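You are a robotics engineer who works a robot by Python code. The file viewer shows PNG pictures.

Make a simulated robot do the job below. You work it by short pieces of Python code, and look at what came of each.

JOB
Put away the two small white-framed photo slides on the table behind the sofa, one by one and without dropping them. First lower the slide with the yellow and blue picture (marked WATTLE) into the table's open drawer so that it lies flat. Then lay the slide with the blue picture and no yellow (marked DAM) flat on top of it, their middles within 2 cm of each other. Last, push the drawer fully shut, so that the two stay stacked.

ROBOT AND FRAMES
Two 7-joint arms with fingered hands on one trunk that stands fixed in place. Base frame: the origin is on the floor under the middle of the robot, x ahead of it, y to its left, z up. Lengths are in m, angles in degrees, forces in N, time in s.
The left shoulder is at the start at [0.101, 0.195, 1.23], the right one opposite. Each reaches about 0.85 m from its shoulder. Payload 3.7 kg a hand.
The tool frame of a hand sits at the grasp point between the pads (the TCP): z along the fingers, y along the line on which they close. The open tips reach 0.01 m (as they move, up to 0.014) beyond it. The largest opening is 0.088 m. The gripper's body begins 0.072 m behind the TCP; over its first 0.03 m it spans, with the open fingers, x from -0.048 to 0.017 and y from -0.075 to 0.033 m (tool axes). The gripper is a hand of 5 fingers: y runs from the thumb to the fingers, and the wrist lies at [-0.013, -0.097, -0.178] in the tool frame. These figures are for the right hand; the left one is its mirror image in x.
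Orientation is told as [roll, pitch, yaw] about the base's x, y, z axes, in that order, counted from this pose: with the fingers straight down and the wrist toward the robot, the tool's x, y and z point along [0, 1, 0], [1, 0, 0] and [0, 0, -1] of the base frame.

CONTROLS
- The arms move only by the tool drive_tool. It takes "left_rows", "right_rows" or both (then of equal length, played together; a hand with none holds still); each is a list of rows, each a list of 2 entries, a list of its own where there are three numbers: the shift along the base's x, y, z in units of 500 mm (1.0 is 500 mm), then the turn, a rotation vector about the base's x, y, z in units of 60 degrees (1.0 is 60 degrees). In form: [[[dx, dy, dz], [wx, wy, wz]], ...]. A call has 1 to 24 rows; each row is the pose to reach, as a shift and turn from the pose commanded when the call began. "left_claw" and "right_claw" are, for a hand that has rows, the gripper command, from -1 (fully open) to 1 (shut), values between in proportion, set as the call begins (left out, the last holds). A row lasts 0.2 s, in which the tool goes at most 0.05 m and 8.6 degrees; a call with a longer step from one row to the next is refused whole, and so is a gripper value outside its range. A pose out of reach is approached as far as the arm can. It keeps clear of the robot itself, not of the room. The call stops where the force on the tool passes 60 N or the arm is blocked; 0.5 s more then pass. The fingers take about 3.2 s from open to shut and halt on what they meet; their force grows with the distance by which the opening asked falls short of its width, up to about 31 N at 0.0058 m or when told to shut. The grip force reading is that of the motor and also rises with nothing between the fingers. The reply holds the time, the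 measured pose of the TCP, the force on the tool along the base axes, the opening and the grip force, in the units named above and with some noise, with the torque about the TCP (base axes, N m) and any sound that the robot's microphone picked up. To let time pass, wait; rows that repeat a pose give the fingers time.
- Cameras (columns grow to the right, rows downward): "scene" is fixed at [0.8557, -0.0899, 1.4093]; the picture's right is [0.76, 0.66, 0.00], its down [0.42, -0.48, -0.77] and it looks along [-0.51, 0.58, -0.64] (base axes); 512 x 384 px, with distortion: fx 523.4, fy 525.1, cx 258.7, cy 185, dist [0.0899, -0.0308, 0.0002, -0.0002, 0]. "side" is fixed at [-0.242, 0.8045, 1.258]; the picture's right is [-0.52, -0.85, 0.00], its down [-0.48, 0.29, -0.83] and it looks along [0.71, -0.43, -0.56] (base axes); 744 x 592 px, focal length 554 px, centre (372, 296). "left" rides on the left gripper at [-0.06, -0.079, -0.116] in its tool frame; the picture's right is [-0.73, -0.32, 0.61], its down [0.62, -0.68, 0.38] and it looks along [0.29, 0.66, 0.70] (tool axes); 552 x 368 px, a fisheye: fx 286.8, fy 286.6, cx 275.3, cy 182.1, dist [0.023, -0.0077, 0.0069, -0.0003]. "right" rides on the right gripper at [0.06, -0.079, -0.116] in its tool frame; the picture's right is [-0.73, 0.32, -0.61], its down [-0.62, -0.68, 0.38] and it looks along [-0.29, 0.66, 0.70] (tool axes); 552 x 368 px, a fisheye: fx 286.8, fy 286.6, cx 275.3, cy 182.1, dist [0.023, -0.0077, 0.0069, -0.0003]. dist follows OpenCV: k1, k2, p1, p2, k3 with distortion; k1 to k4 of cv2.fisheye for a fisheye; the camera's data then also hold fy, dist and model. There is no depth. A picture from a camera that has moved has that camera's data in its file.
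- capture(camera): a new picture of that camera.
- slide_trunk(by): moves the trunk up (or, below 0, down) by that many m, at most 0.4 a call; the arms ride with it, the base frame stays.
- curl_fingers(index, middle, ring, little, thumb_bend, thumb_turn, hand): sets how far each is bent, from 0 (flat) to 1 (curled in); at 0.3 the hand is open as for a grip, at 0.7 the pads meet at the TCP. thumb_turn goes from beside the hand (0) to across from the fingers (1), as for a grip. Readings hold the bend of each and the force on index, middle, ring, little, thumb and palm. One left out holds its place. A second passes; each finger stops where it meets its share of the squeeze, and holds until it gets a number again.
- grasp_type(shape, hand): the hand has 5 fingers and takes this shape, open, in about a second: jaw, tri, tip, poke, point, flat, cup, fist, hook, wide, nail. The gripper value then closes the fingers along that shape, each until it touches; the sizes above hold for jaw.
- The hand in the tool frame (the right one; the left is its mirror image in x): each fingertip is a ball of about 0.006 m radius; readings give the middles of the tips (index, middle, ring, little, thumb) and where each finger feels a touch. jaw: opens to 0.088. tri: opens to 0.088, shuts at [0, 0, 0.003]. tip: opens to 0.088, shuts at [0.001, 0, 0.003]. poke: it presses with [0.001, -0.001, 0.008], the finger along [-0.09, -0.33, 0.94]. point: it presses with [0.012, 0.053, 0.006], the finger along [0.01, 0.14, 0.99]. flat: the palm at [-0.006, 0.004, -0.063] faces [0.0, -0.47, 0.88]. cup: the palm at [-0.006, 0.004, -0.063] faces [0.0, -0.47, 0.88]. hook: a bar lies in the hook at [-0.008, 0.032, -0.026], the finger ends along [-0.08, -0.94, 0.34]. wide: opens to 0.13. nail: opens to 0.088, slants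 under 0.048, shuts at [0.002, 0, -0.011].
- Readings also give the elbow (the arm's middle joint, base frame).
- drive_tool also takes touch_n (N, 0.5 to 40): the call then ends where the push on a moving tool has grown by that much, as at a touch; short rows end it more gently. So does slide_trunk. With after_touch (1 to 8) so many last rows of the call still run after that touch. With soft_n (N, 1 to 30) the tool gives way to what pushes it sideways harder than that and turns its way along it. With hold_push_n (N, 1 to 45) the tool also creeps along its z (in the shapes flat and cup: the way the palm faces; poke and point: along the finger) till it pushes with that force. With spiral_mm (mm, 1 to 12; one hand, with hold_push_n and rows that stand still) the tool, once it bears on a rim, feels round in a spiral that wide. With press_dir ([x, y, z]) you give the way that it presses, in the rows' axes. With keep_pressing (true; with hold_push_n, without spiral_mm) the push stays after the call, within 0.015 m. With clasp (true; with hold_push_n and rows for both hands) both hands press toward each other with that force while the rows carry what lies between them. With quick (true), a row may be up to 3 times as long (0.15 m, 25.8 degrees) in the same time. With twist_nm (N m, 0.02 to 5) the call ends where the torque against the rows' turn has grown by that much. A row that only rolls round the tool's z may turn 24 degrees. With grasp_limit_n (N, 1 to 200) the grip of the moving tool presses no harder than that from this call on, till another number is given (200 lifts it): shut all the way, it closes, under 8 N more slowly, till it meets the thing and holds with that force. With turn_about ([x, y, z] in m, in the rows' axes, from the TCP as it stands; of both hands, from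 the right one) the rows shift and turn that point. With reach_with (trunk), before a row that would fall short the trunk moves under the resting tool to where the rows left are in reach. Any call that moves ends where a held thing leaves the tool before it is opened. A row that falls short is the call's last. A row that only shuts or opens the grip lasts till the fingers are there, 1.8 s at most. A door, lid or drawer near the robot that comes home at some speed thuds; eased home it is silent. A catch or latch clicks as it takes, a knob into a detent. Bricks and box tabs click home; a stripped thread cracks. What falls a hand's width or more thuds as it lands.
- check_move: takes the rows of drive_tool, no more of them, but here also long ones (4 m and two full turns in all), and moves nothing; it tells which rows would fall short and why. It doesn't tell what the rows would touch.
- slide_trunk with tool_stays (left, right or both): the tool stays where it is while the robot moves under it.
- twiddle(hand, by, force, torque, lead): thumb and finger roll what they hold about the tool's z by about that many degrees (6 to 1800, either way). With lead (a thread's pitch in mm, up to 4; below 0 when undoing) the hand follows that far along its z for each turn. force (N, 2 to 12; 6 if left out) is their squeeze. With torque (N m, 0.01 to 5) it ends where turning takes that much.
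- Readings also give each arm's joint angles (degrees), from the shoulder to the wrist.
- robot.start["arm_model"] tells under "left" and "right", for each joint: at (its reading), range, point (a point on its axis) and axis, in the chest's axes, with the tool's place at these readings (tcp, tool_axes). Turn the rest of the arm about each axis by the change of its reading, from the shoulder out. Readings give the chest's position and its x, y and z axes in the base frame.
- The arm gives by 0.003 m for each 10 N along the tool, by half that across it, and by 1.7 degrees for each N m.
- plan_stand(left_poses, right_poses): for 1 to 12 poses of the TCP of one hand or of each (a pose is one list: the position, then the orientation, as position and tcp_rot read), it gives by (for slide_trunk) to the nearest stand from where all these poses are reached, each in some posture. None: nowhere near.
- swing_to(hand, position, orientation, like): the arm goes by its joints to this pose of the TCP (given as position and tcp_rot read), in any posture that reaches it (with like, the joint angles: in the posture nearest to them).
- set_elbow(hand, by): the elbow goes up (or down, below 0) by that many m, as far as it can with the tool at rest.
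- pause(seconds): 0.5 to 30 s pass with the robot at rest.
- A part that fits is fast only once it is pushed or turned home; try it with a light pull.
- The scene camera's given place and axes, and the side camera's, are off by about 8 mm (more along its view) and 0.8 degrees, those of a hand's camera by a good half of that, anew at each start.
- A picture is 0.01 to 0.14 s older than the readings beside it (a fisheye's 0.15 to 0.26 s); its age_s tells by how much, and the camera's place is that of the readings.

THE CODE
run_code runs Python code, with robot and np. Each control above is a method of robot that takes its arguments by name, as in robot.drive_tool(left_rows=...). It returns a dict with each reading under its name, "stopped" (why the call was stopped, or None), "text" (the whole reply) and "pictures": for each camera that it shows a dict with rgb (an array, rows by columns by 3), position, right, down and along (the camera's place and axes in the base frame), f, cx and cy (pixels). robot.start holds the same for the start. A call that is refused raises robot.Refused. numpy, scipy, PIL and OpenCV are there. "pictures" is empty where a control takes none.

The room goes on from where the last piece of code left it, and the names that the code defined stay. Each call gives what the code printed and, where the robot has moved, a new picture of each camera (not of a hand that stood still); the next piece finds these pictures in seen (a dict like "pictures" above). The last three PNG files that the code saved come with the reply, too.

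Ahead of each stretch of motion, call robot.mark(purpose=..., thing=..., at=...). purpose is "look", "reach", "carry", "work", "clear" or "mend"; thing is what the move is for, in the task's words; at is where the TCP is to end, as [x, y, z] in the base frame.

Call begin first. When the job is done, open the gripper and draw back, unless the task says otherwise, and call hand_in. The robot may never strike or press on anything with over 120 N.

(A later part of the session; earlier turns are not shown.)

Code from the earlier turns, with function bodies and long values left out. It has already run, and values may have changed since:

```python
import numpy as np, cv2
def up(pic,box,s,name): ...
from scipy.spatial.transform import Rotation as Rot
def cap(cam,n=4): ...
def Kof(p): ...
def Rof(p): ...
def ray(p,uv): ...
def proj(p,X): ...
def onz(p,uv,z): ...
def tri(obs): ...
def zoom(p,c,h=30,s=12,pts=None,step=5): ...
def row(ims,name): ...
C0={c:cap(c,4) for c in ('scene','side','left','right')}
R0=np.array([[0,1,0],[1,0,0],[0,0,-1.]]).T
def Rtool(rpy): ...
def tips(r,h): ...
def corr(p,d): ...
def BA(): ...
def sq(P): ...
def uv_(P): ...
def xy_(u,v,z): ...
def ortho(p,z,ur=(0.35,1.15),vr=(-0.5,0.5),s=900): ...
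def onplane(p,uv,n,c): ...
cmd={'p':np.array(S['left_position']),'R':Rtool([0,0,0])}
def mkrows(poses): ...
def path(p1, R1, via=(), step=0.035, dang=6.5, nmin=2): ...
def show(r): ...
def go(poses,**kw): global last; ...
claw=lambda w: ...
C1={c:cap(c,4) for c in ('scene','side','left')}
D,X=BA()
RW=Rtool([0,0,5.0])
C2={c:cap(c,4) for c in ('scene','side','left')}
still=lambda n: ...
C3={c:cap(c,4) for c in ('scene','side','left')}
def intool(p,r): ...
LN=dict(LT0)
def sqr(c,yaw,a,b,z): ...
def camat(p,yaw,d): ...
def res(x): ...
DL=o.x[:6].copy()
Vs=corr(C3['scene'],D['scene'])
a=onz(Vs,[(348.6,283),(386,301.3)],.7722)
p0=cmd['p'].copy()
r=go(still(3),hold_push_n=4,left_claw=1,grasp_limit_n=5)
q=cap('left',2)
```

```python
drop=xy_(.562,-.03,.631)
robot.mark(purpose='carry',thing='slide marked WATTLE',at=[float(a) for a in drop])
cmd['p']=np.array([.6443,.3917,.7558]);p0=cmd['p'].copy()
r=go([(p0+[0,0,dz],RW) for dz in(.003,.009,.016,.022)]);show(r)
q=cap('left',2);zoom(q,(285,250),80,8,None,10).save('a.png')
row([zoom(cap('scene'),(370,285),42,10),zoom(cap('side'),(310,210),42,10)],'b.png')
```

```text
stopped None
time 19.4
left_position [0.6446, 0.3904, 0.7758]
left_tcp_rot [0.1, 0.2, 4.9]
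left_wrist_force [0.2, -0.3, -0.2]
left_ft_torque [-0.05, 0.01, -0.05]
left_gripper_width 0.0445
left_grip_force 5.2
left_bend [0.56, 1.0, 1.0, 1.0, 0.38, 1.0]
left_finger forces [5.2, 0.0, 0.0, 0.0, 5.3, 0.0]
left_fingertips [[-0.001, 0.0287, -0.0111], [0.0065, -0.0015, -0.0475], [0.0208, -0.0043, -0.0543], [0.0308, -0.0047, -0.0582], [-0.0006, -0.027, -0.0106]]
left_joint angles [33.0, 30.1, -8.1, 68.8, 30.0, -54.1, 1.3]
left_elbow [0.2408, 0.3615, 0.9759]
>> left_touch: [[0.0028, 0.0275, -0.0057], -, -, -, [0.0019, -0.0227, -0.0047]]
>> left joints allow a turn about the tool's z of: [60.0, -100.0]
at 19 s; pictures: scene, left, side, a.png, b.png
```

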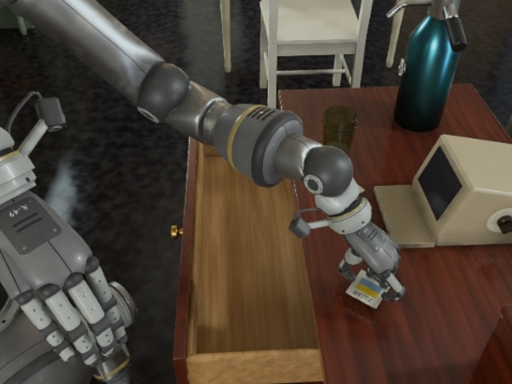

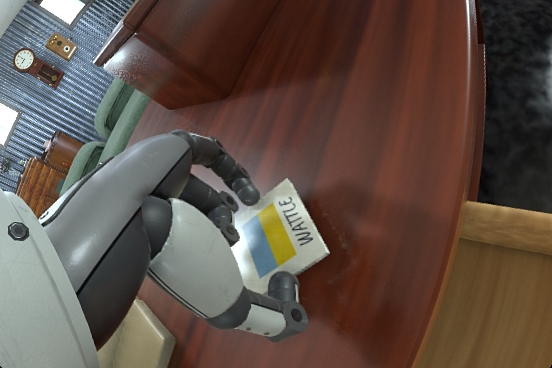

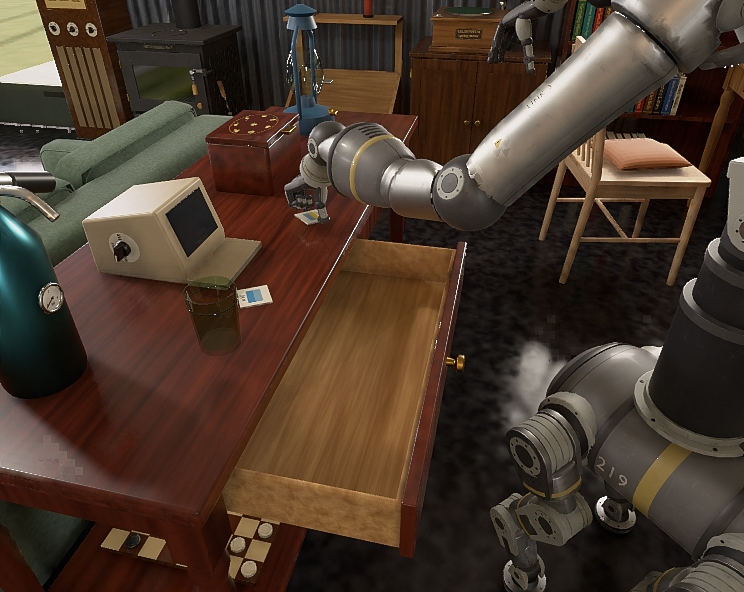

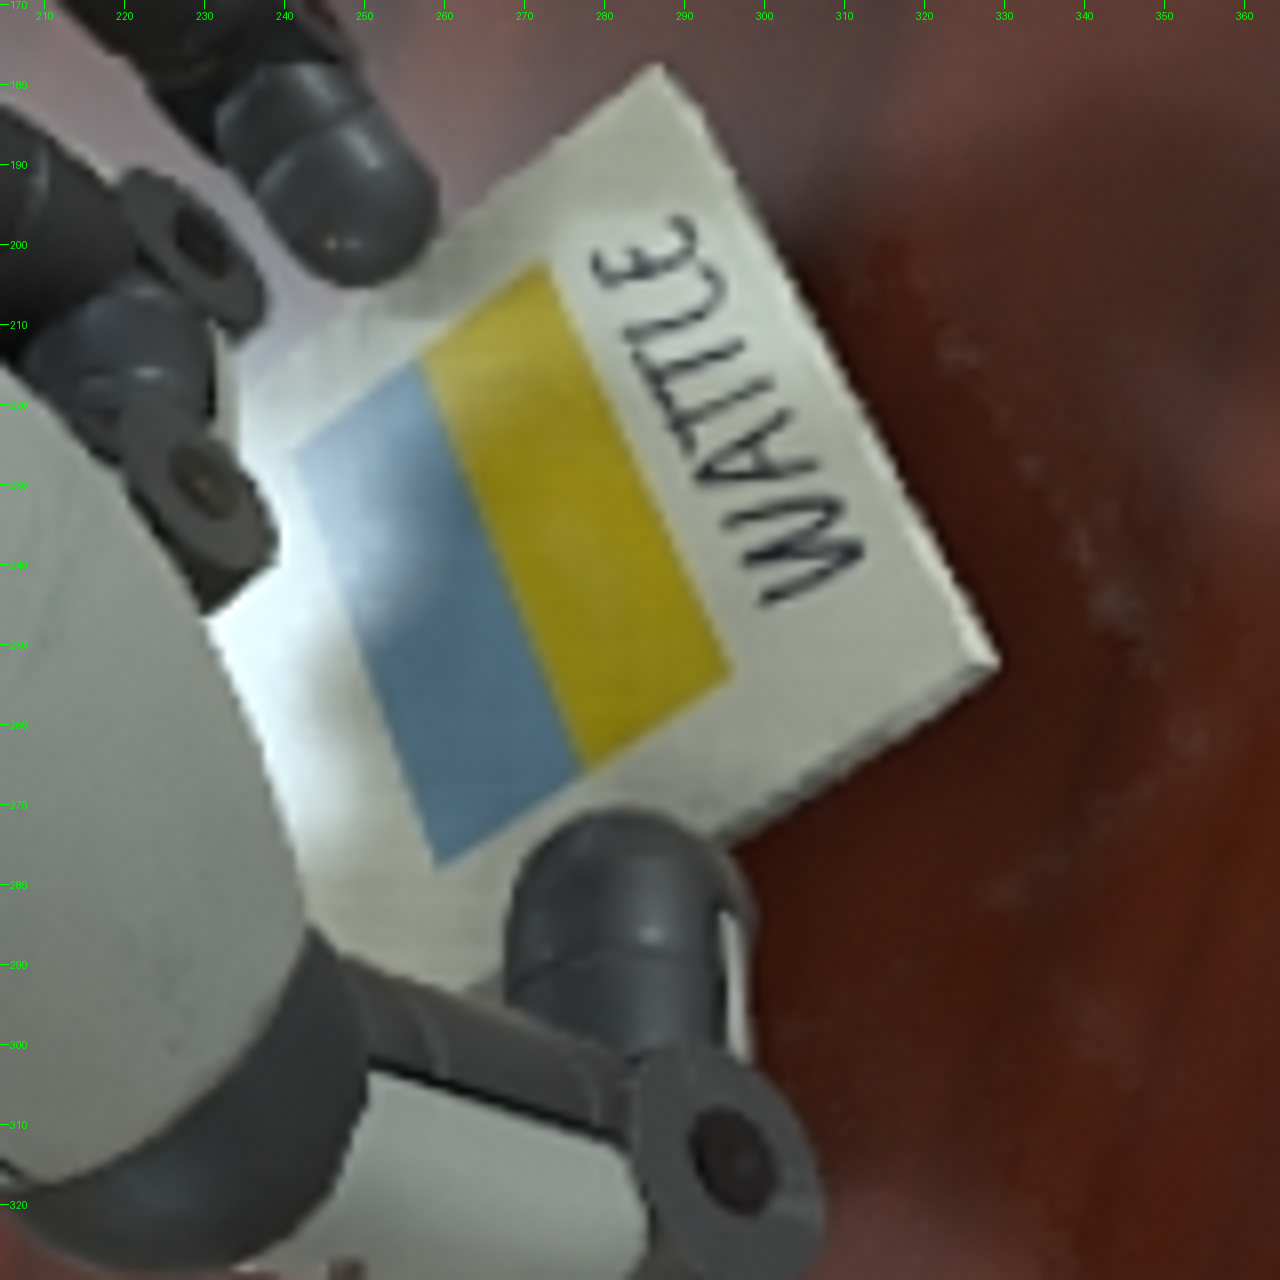

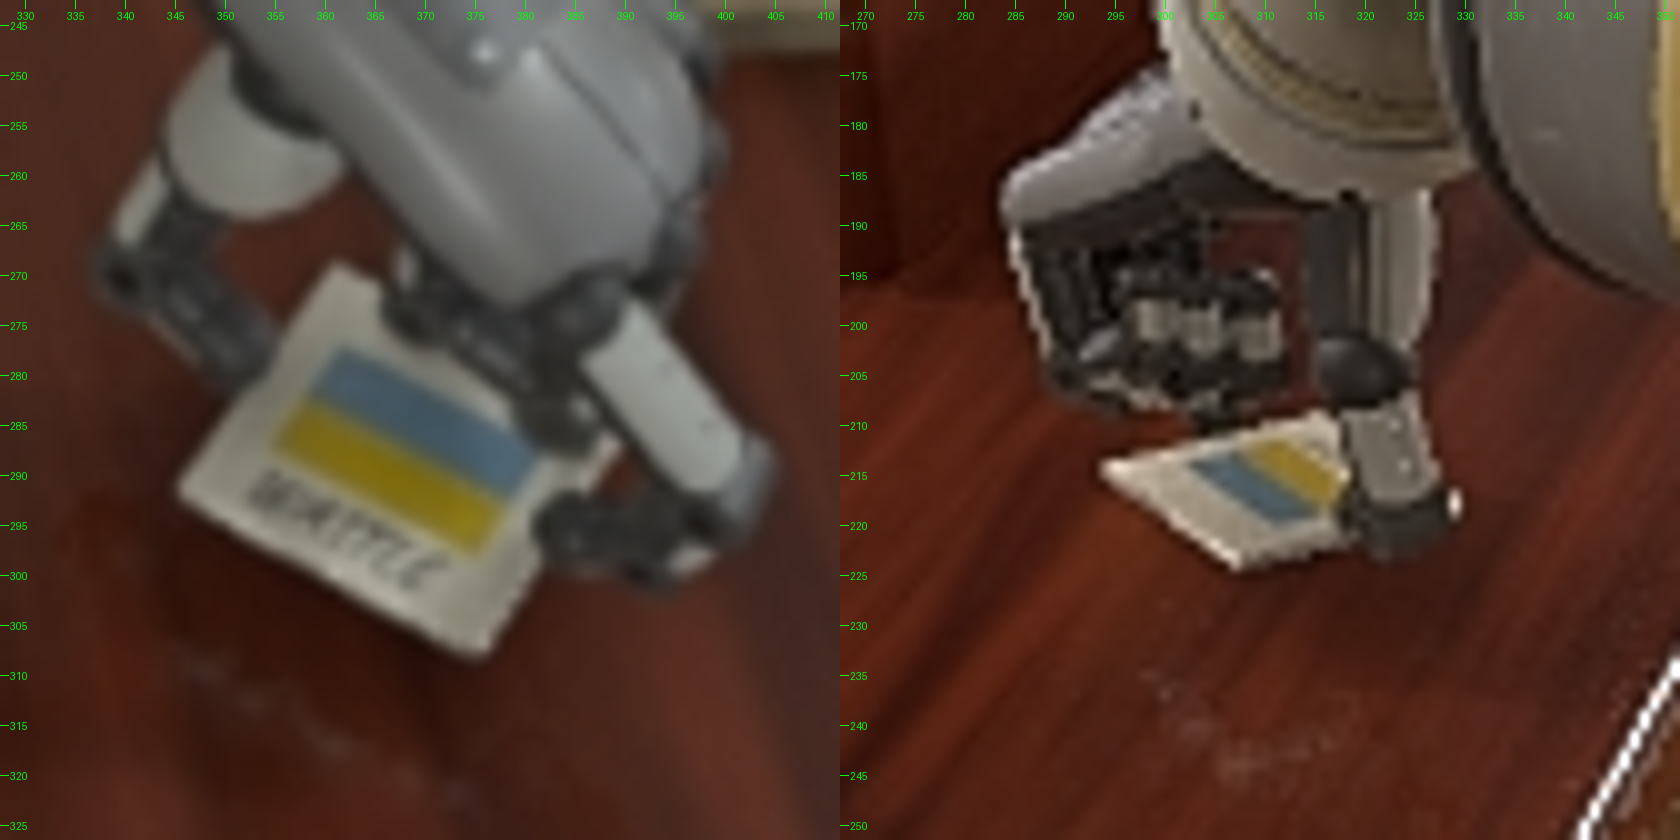

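```python
drop=xy_(.566,-.03,.631);RD=Rtool([0,0,45])
cmd['p']=np.array([.6444,.3913,.7768])
HAND=np.array([[x,y,z] for x in(-.026,.026) for y in(-.026,.026) for z in(0,)]+[[0,.05,-.01],[0,.058,-.03],[.048,.045,-.03],[-.02,.04,-.06],[0,-.057,-.02],[.048,-.075,-.09],[-.017,-.075,-.09],[-.06,-.095,-.10]])
def clear(poses):
    out=[]
    for p,R in poses:
        H=uv_(p+HAND@R.T)
        out.append([np.min(np.maximum(.645-H[:,0],H[:,2]-.76)),np.min(np.maximum(H[:,0]-.463,H[:,2]-.728))])
    return np.array(out)
pp=path(drop+[0,0,.018],RD,via=[xy_(.63,-.10,.80),xy_(.555,-.03,.82),xy_(.562,-.03,.80),xy_(.566,-.03,.76)],step=.026)
cl=clear(pp);print(len(pp),cl.min(0));print(uv_([p for p,_ in pp]))
assert cl.min()>.012
print(robot.check_move(left_rows=mkrows(pp))['text'])
r=go(pp);show(r)
C4={c:cap(c,3) for c in ('scene','side','left')}
zoom(C4['left'],(285,250),80,8,None,10).save('a.png')
```

```text
18 [0.0187 0.021 ]
[[ 0.724  -0.1725  0.7787]
 [ 0.7131 -0.164   0.7812]
 [ 0.7001 -0.1536  0.7842]
 [ 0.6854 -0.1417  0.7875]
 [ 0.6691 -0.1284  0.7911]
 [ 0.6517 -0.1138  0.7947]
 [ 0.6335 -0.0982  0.7981]
 [ 0.6148 -0.0818  0.8006]
 [ 0.5961 -0.0647  0.8011]
 [ 0.5783 -0.0475  0.7959]
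 [ 0.5675 -0.0354  0.7779]
 [ 0.5652 -0.0315  0.7542]
 [ 0.5651 -0.0304  0.7313]
 [ 0.5655 -0.0301  0.7099]
 [ 0.5657 -0.03    0.6906]
 [ 0.5659 -0.03    0.6738]
 [ 0.566  -0.03    0.6598]
 [ 0.566  -0.03    0.649 ]]
every row is in reach
left fingertips at the last pose, as now bent (base frame): [[0.443, 0.398, 0.659], [0.416, 0.382, 0.696], [0.404, 0.391, 0.702], [0.397, 0.397, 0.706], [0.404, 0.359, 0.659]]
stopped None
time 23.5
left_position [0.4218, 0.3776, 0.6486]
left_tcp_rot [0.3, 0.2, 44.9]
left_wrist_force [-0.5, -0.9, 0.3]
left_ft_torque [-0.03, -0.02, 0.0]
left_gripper_width 0.0444
left_grip_force 5.4
left_bend [0.56, 1.0, 1.0, 1.0, 0.38, 1.0]
left_finger forces [5.1, 0.0, 0.1, 0.1, 5.3, 0.1]
left_fingertips [[-0.001, 0.0287, -0.0111], [0.0065, -0.0015, -0.0475], [0.0208, -0.0043, -0.0543], [0.0308, -0.0047, -0.0582], [-0.0006, -0.027, -0.0106]]
left_joint angles [-4.1, 12.2, 8.5, 92.2, -13.2, -52.6, 48.3]
left_elbow [0.05, 0.2683, 0.9044]
>> left_touch: [[0.0032, 0.0271, -0.0061], -, -, -, [0.0023, -0.0236, -0.0048]]
>> left joints allow a turn about the tool's z of: [60.0, -180.0]
at 23 s; pictures: scene, left, side, a.png
```

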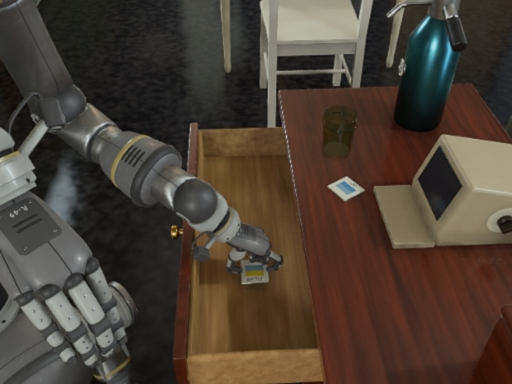

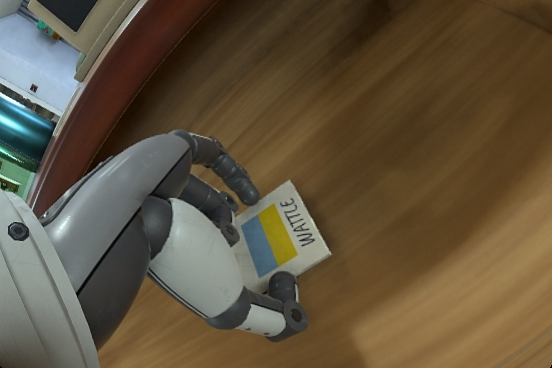

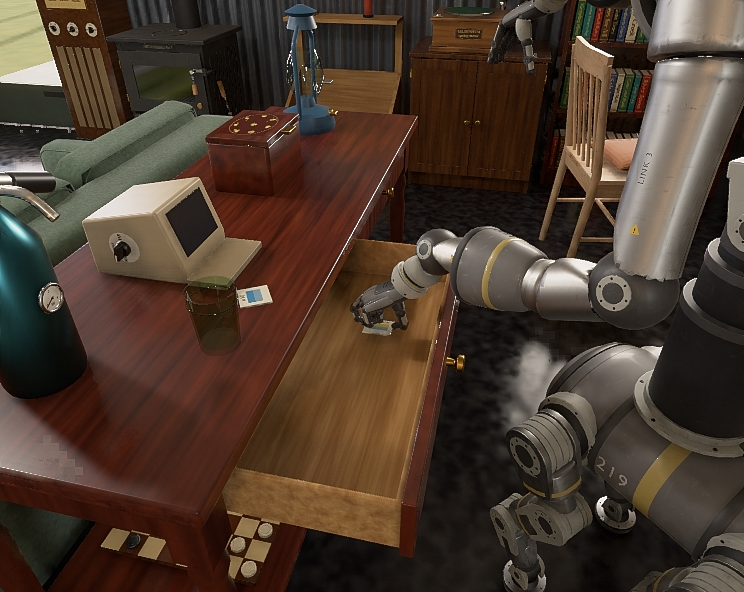

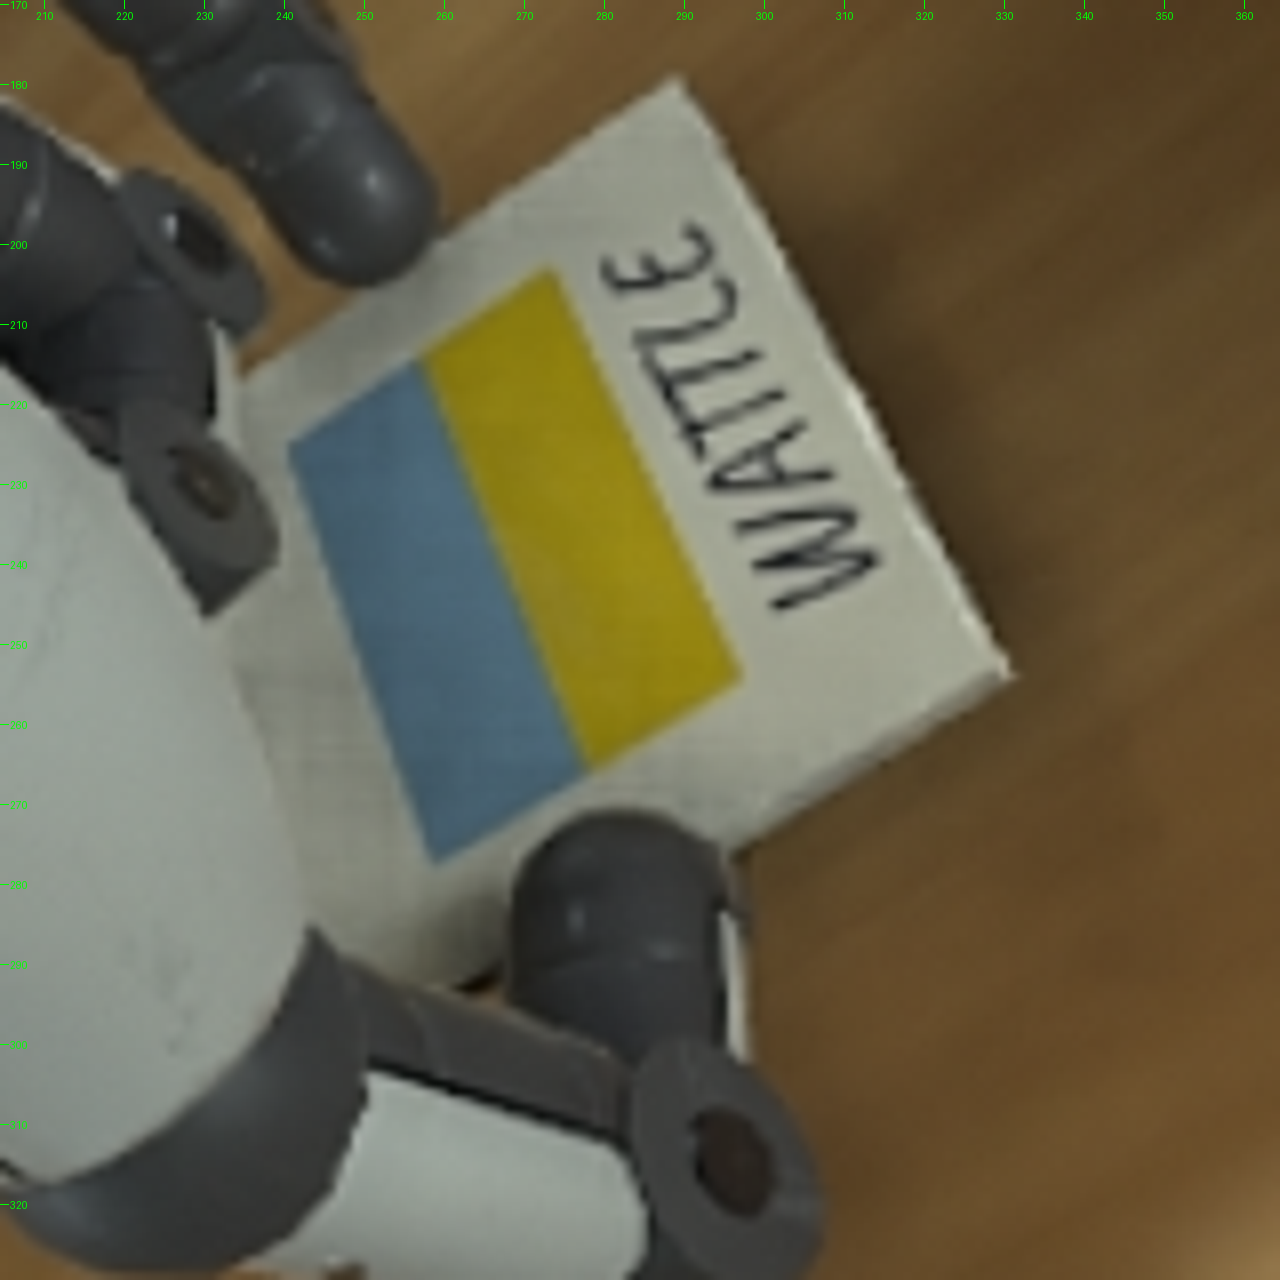

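```python
g=cmd['p'][:2].copy()
r=go([(np.r_[g,z],RD) for z in [.645,.641,.638]+list(np.arange(.6365,.620,-.0012))],touch_n=2);show(r)
C5={c:cap(c,3) for c in ('scene','side','left')}
zoom(C5['left'],(285,250),80,8,None,10).save('a.png')
row([zoom(C5['scene'],(250,265),42,10),zoom(C5['side'],(385,320),42,10)],'b.png')
```

```text
stopped stopped in row 10 (left hand): the force on the tool changed by as much as was asked; the commanded pose now lies on the row's line, as far along as the tool got
time 26.0
left_position [0.423, 0.3771, 0.6312]
left_tcp_rot [0.3, 0.1, 44.9]
left_wrist_force [-0.2, -0.2, 0.9]
left_ft_torque [0.0, 0.02, 0.02]
left_gripper_width 0.0445
left_grip_force 5.2
left_bend [0.56, 1.0, 1.0, 1.0, 0.38, 1.0]
left_finger forces [5.9, 0.0, 0.0, 0.0, 5.6, 0.0]
left_fingertips [[-0.001, 0.0287, -0.0111], [0.0065, -0.0015, -0.0475], [0.0208, -0.0043, -0.0543], [0.0308, -0.0047, -0.0582], [-0.0006, -0.027, -0.0106]]
left_joint angles [-3.0, 11.6, 8.4, 88.1, -14.5, -49.5, 49.2]
left_elbow [0.0568, 0.2653, 0.9086]
>> left_touch: [[0.0018, 0.0268, -0.006], -, -, -, [0.0016, -0.0228, -0.005]]
>> left joints allow a turn about the tool's z of: [60.0, -170.0]
>> stopped in row 10 (left hand): the force on the tool changed by as much as was asked; the commanded pose now lies on the row's line, as far along as the tool got
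at 26 s; pictures: scene, left, side, a.png, b.png
```

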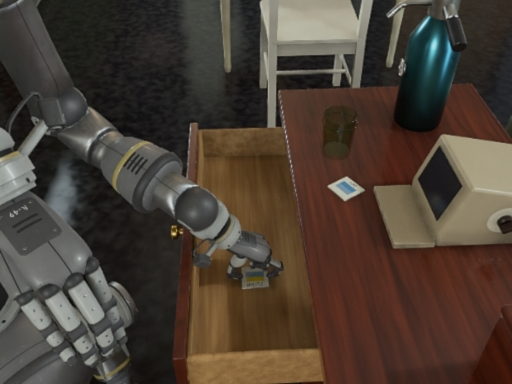

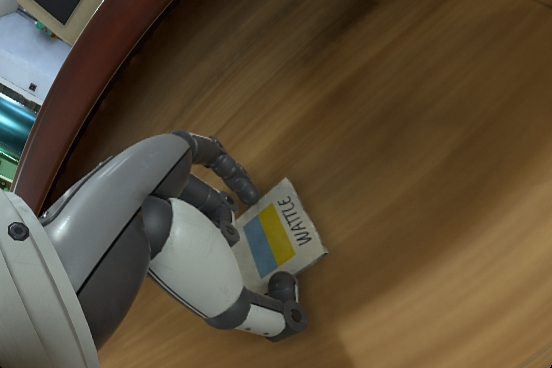

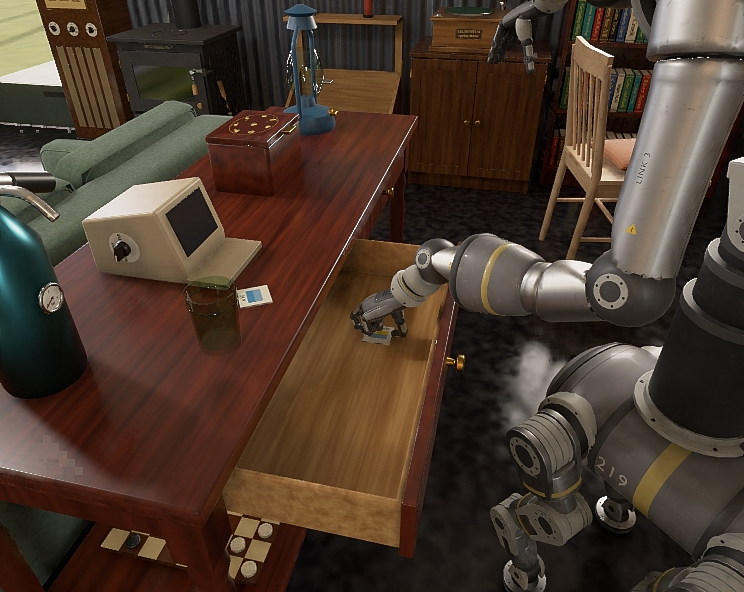

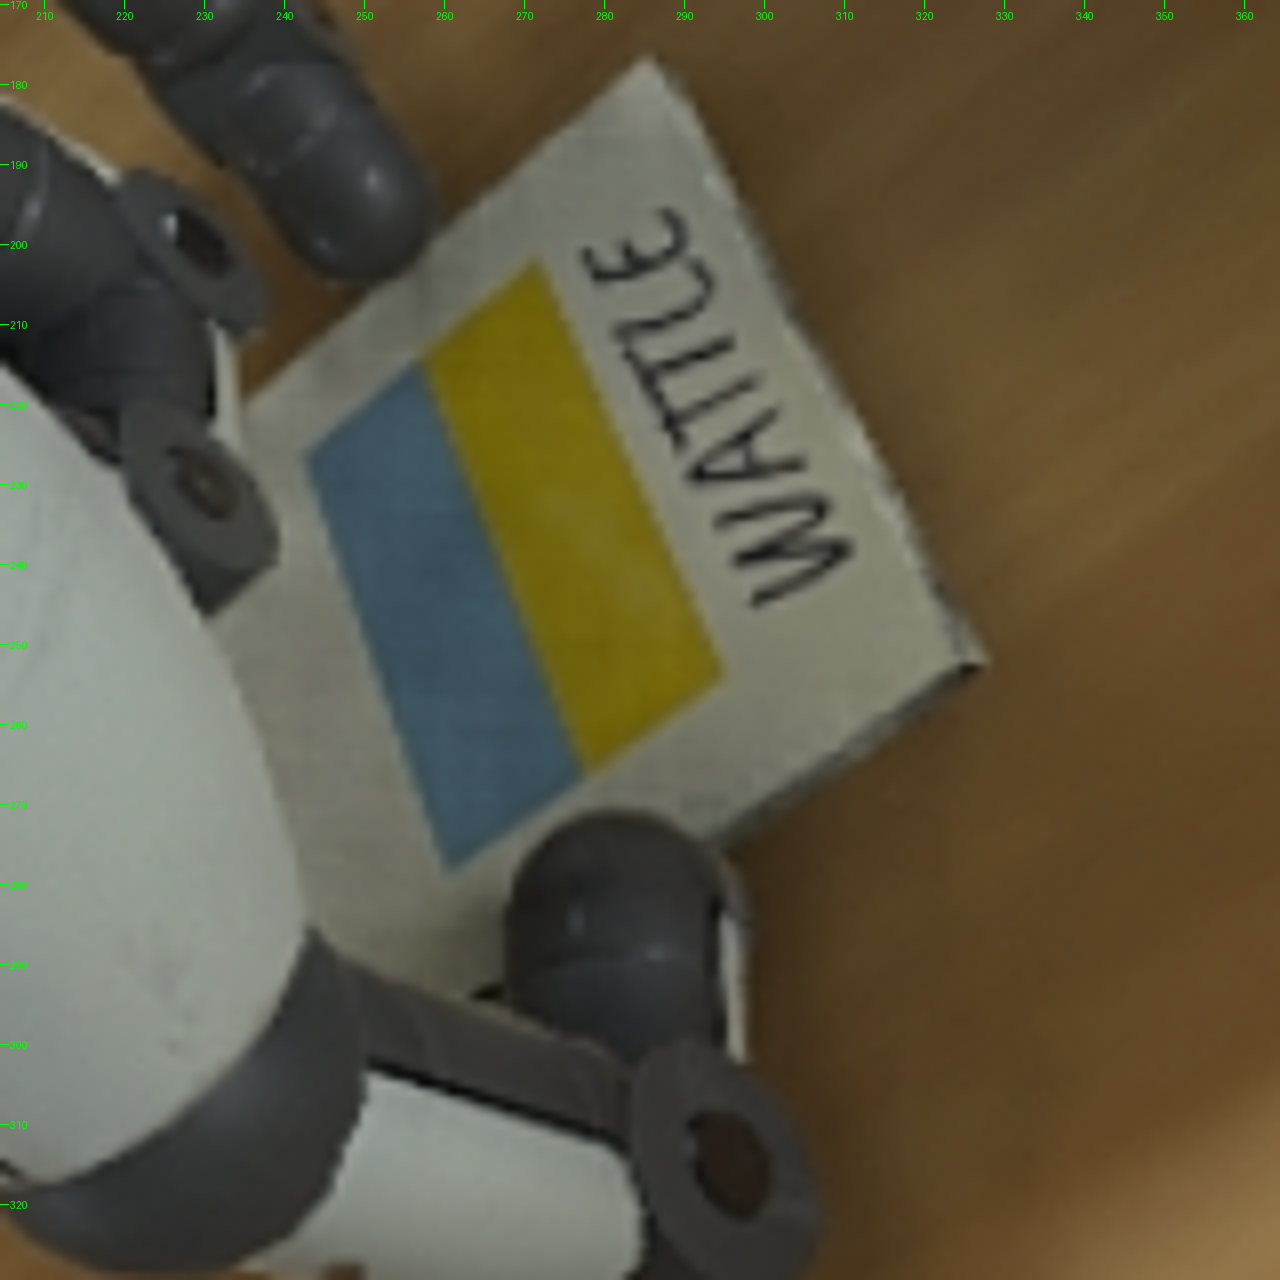

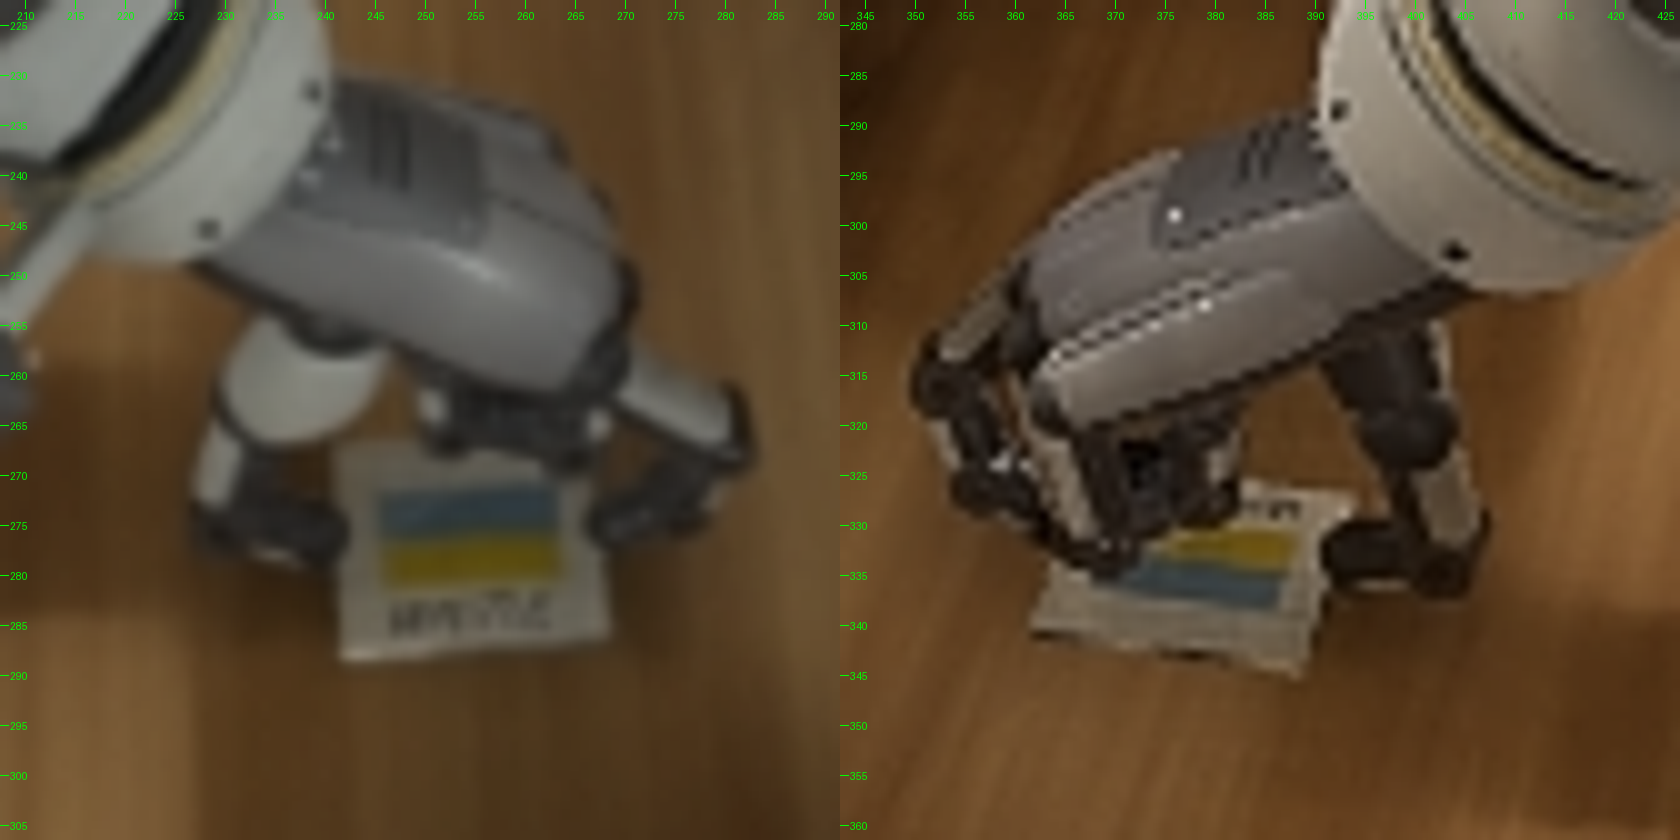

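```python
pW=np.array([g[0],g[1],.631]);cmd['p']=pW.copy()
robot.mark(purpose='clear',thing='slide marked WATTLE',at=[float(g[0]),float(g[1]),.645])
r=go([(pW+[0,0,dz],RD) for dz in(.0005,.0012,.0015)],left_claw=claw(.053));show(r)
C5={c:cap(c,3) for c in ('scene','side','left')}
zoom(C5['left'],(285,250),80,8,None,10).save('a.png')
row([zoom(C5['scene'],(250,265),42,10),zoom(C5['side'],(385,320),42,10)],'b.png')
```

```text
stopped None
time 27.9
left_position [0.423, 0.3788, 0.6343]
left_tcp_rot [0.2, -0.3, 45.1]
left_wrist_force [-2.4, -1.2, 5.1]
left_ft_torque [0.1, -0.15, 0.01]
left_gripper_width 0.0524
left_grip_force 0.0
left_bend [0.49, 1.0, 1.0, 1.0, 0.38, 1.0]
left_finger forces [5.3, 0.0, 0.0, 0.0, 0.0, 0.0]
left_fingertips [[-0.0007, 0.0337, -0.007], [0.0065, -0.0015, -0.0475], [0.0208, -0.0043, -0.0543], [0.0308, -0.0047, -0.0582], [-0.0004, -0.0324, -0.0091]]
left_joint angles [-3.3, 11.6, 8.5, 88.8, -14.7, -49.6, 49.2]
left_elbow [0.0557, 0.2655, 0.9043]
>> left_touch: [[-0.0039, 0.0327, -0.0002], -, -, -, -]
>> left joints allow a turn about the tool's z of: [60.0, -170.0]
at 28 s; pictures: scene, left, side, a.png, b.png
```

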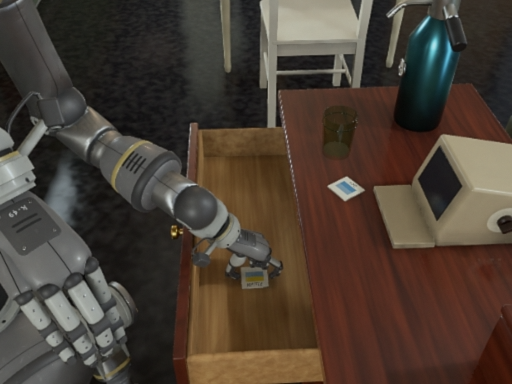

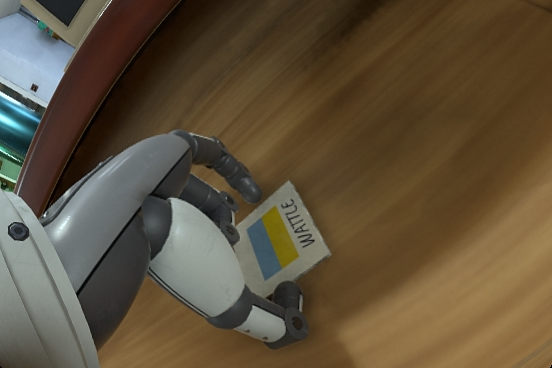

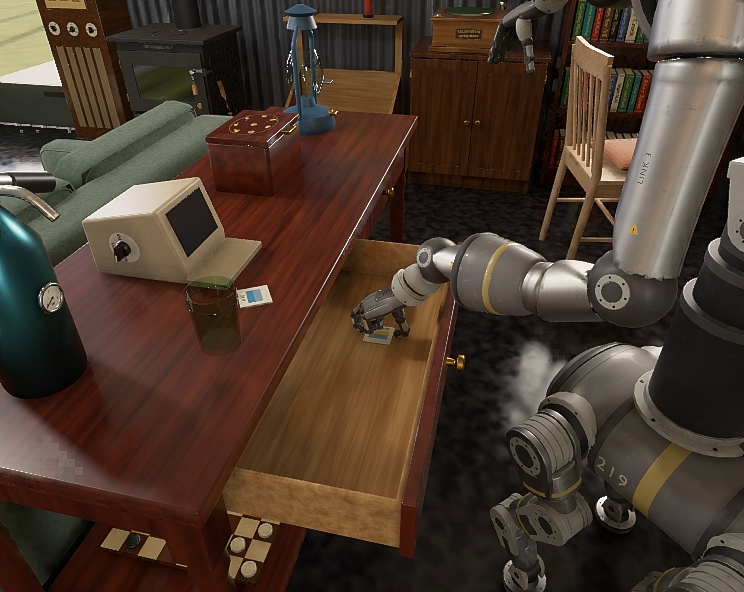

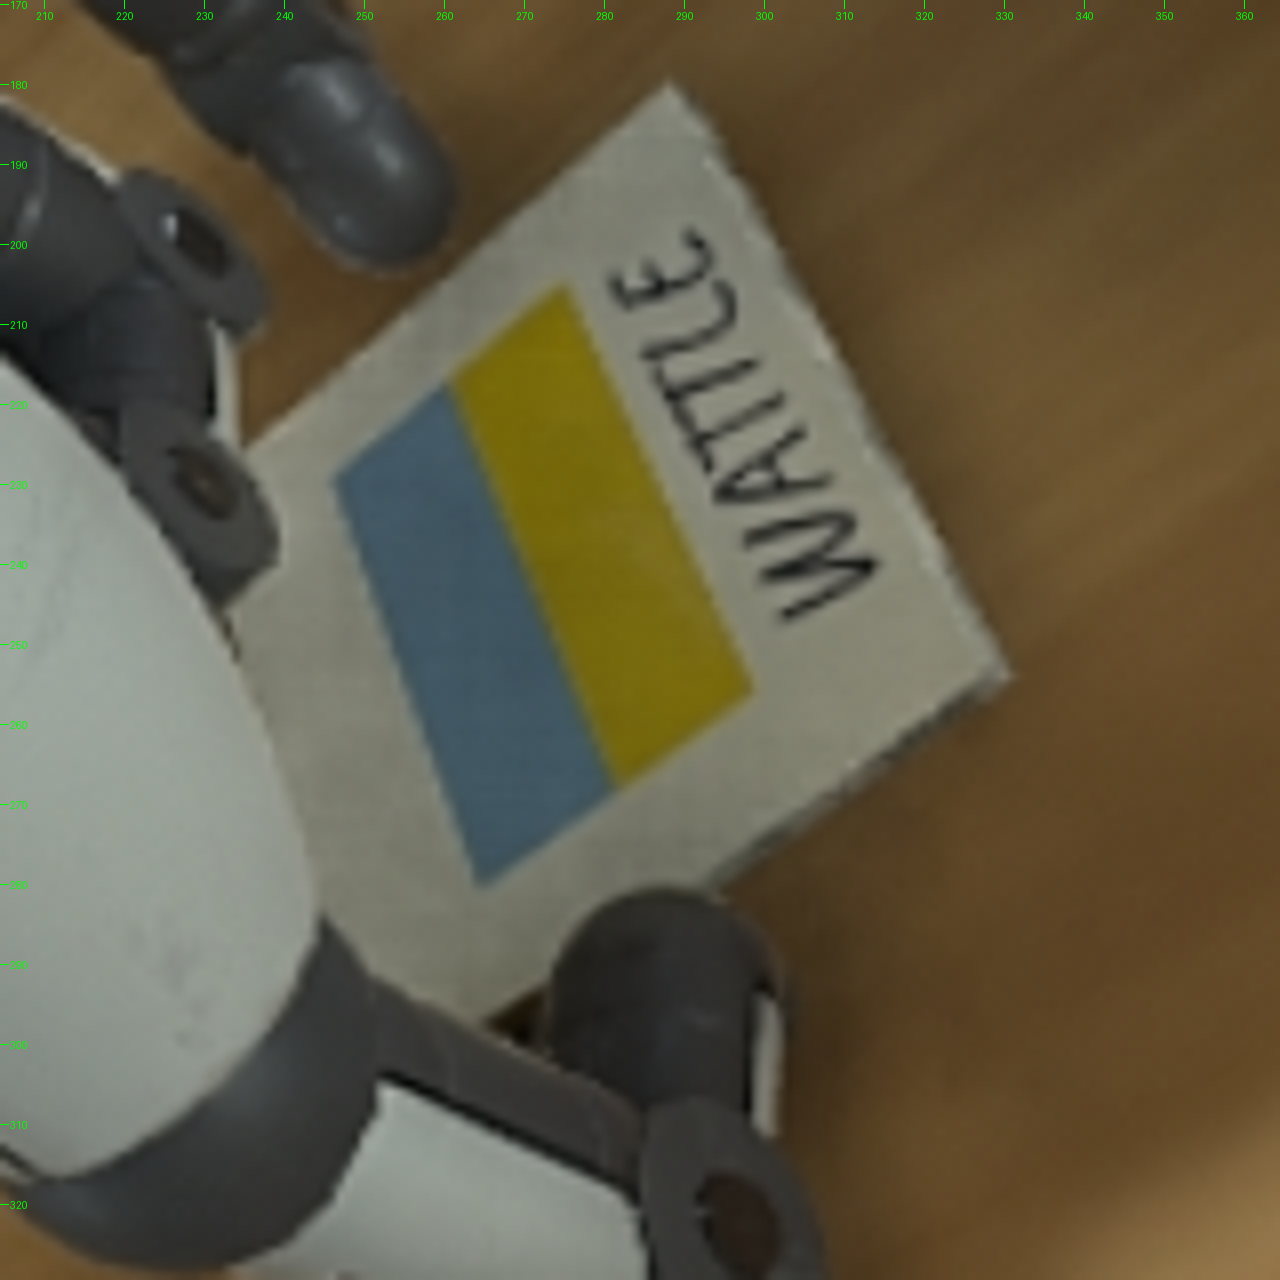

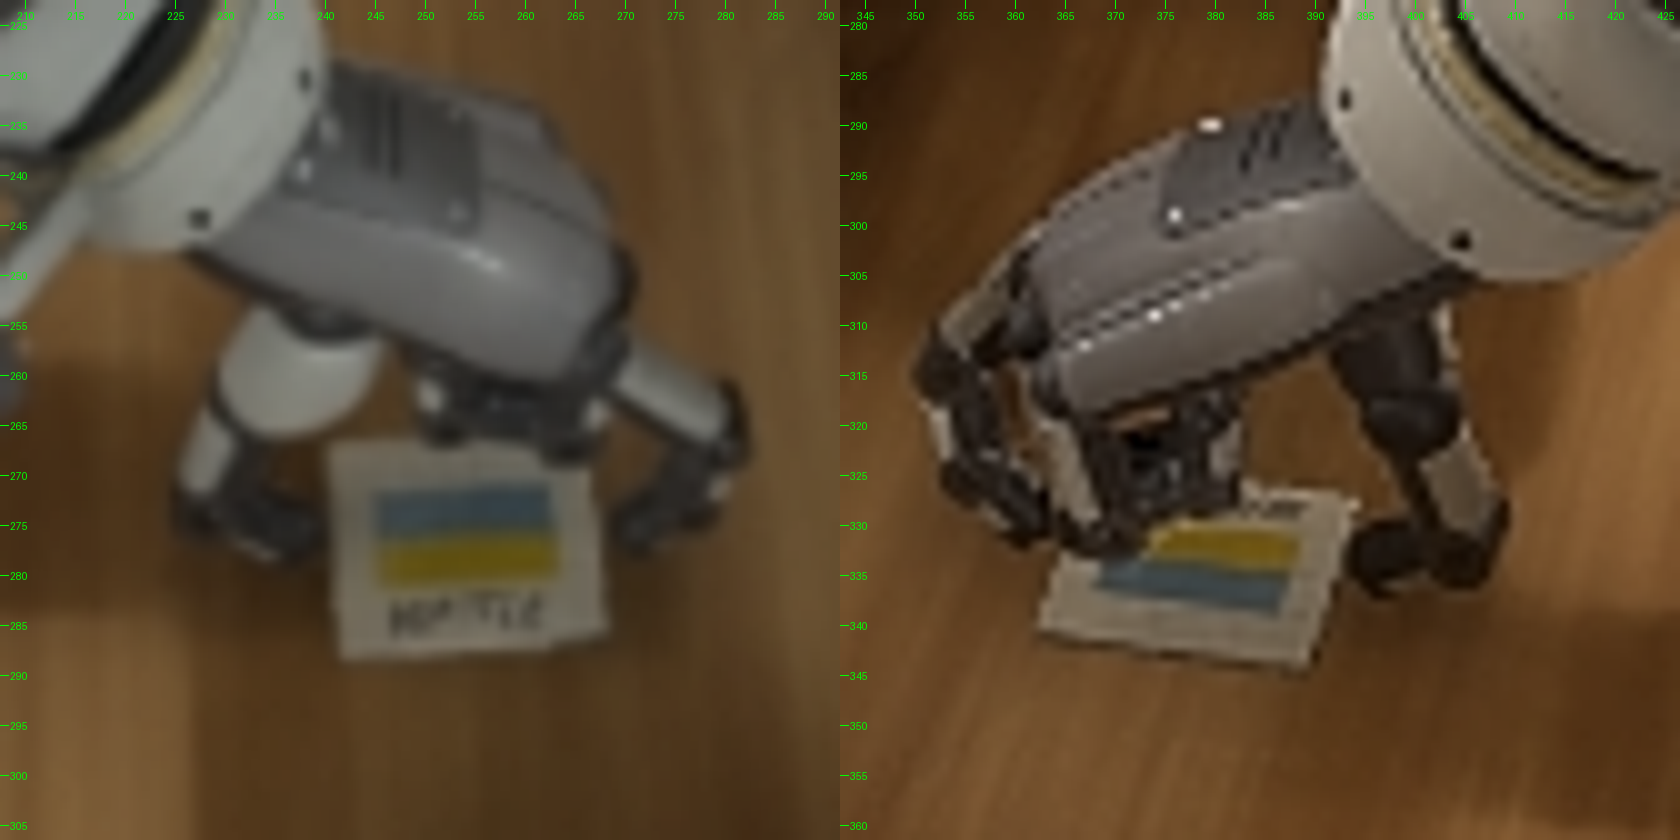

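```python
RM=Rtool([0,0,77.1]);gD=np.array([.478,.5795])
robot.mark(purpose='reach',thing='slide marked DAM',at=[.478,.5795,.756])
pp=path(np.r_[gD,.774],RM,via=[xy_(.566,-.03,.76),xy_(.55,-.03,.83),xy_(.58,0,.85),xy_(.72,.055,.83)],step=.032)
cl=clear(pp);print(len(pp),cl.min(0));print(uv_([p for p,_ in pp]))
gl=min(np.min(np.hypot(*(uv_(p+HAND@R.T)[:,:2]-[.749,.19]).T))-.037 for p,R in pp);print('glass',gl)
assert cl[:-3].min()>.012 and gl>.012
t=robot.check_move(left_rows=mkrows(pp))['text'];print(t);assert t.startswith('every')
r=go(pp);show(r)
C6={c:cap(c,4) for c in ('scene','side','left')}
DP=sqr(gD,77.1,.05,.05,.763)
zoom(C6['left'],(290,250),80,8,proj(camat(cmd['p'],77.1,DL),DP),10).save('a.png')
row([zoom(C6['scene'],(346,175),42,10),zoom(C6['side'],(256,285),42,10)],'b.png')
row([zoom(C6['scene'],(254,277),30,12),zoom(C6['side'],(378,335),30,12)],'c.png')
```

```text
16 [0.014  0.0177]
[[ 0.5659 -0.03    0.6457]
 [ 0.5657 -0.03    0.6633]
 [ 0.5652 -0.0298  0.6846]
 [ 0.5646 -0.0293  0.709 ]
 [ 0.5645 -0.028   0.7358]
 [ 0.5662 -0.025   0.7643]
 [ 0.5732 -0.0186  0.7926]
 [ 0.5905 -0.0069  0.8145]
 [ 0.6155  0.0073  0.8243]
 [ 0.6421  0.021   0.8255]
 [ 0.6677  0.0335  0.8218]
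 [ 0.6912  0.0446  0.815 ]
 [ 0.7118  0.0541  0.8061]
 [ 0.7286  0.062   0.7956]
 [ 0.7407  0.0679  0.7844]
 [ 0.7478  0.0718  0.774 ]]
glass 0.017847193810815225
every row is in reach
left fingertips at the last pose, as now bent (base frame): [[0.487, 0.612, 0.781], [0.471, 0.579, 0.822], [0.457, 0.58, 0.828], [0.447, 0.581, 0.832], [0.471, 0.548, 0.783]]
stopped None
time 31.7
left_position [0.4794, 0.58, 0.7741]
left_tcp_rot [0.1, 0.0, 77.3]
left_wrist_force [0.9, -0.1, -0.2]
left_ft_torque [0.02, 0.03, 0.0]
left_gripper_width 0.0517
left_grip_force 0.1
left_bend [0.51, 0.93, 0.95, 0.96, 0.38, 1.0]
left_finger forces [0.0, 0.1, 0.0, 0.0, 0.1, 0.0]
left_fingertips [[-0.0008, 0.0321, -0.0078], [0.006, -0.0028, -0.0407], [0.0218, -0.0061, -0.0468], [0.0294, -0.007, -0.0514], [-0.0003, -0.0333, -0.0088]]
left_joint angles [18.1, 25.4, 22.6, 79.5, -9.8, -74.7, 54.4]
left_elbow [0.1718, 0.3475, 0.9418]
>> left joints allow a turn about the tool's z of: [130.0, -80.0]
at 32 s; pictures: scene, left, side, a.png, b.png, c.png
```

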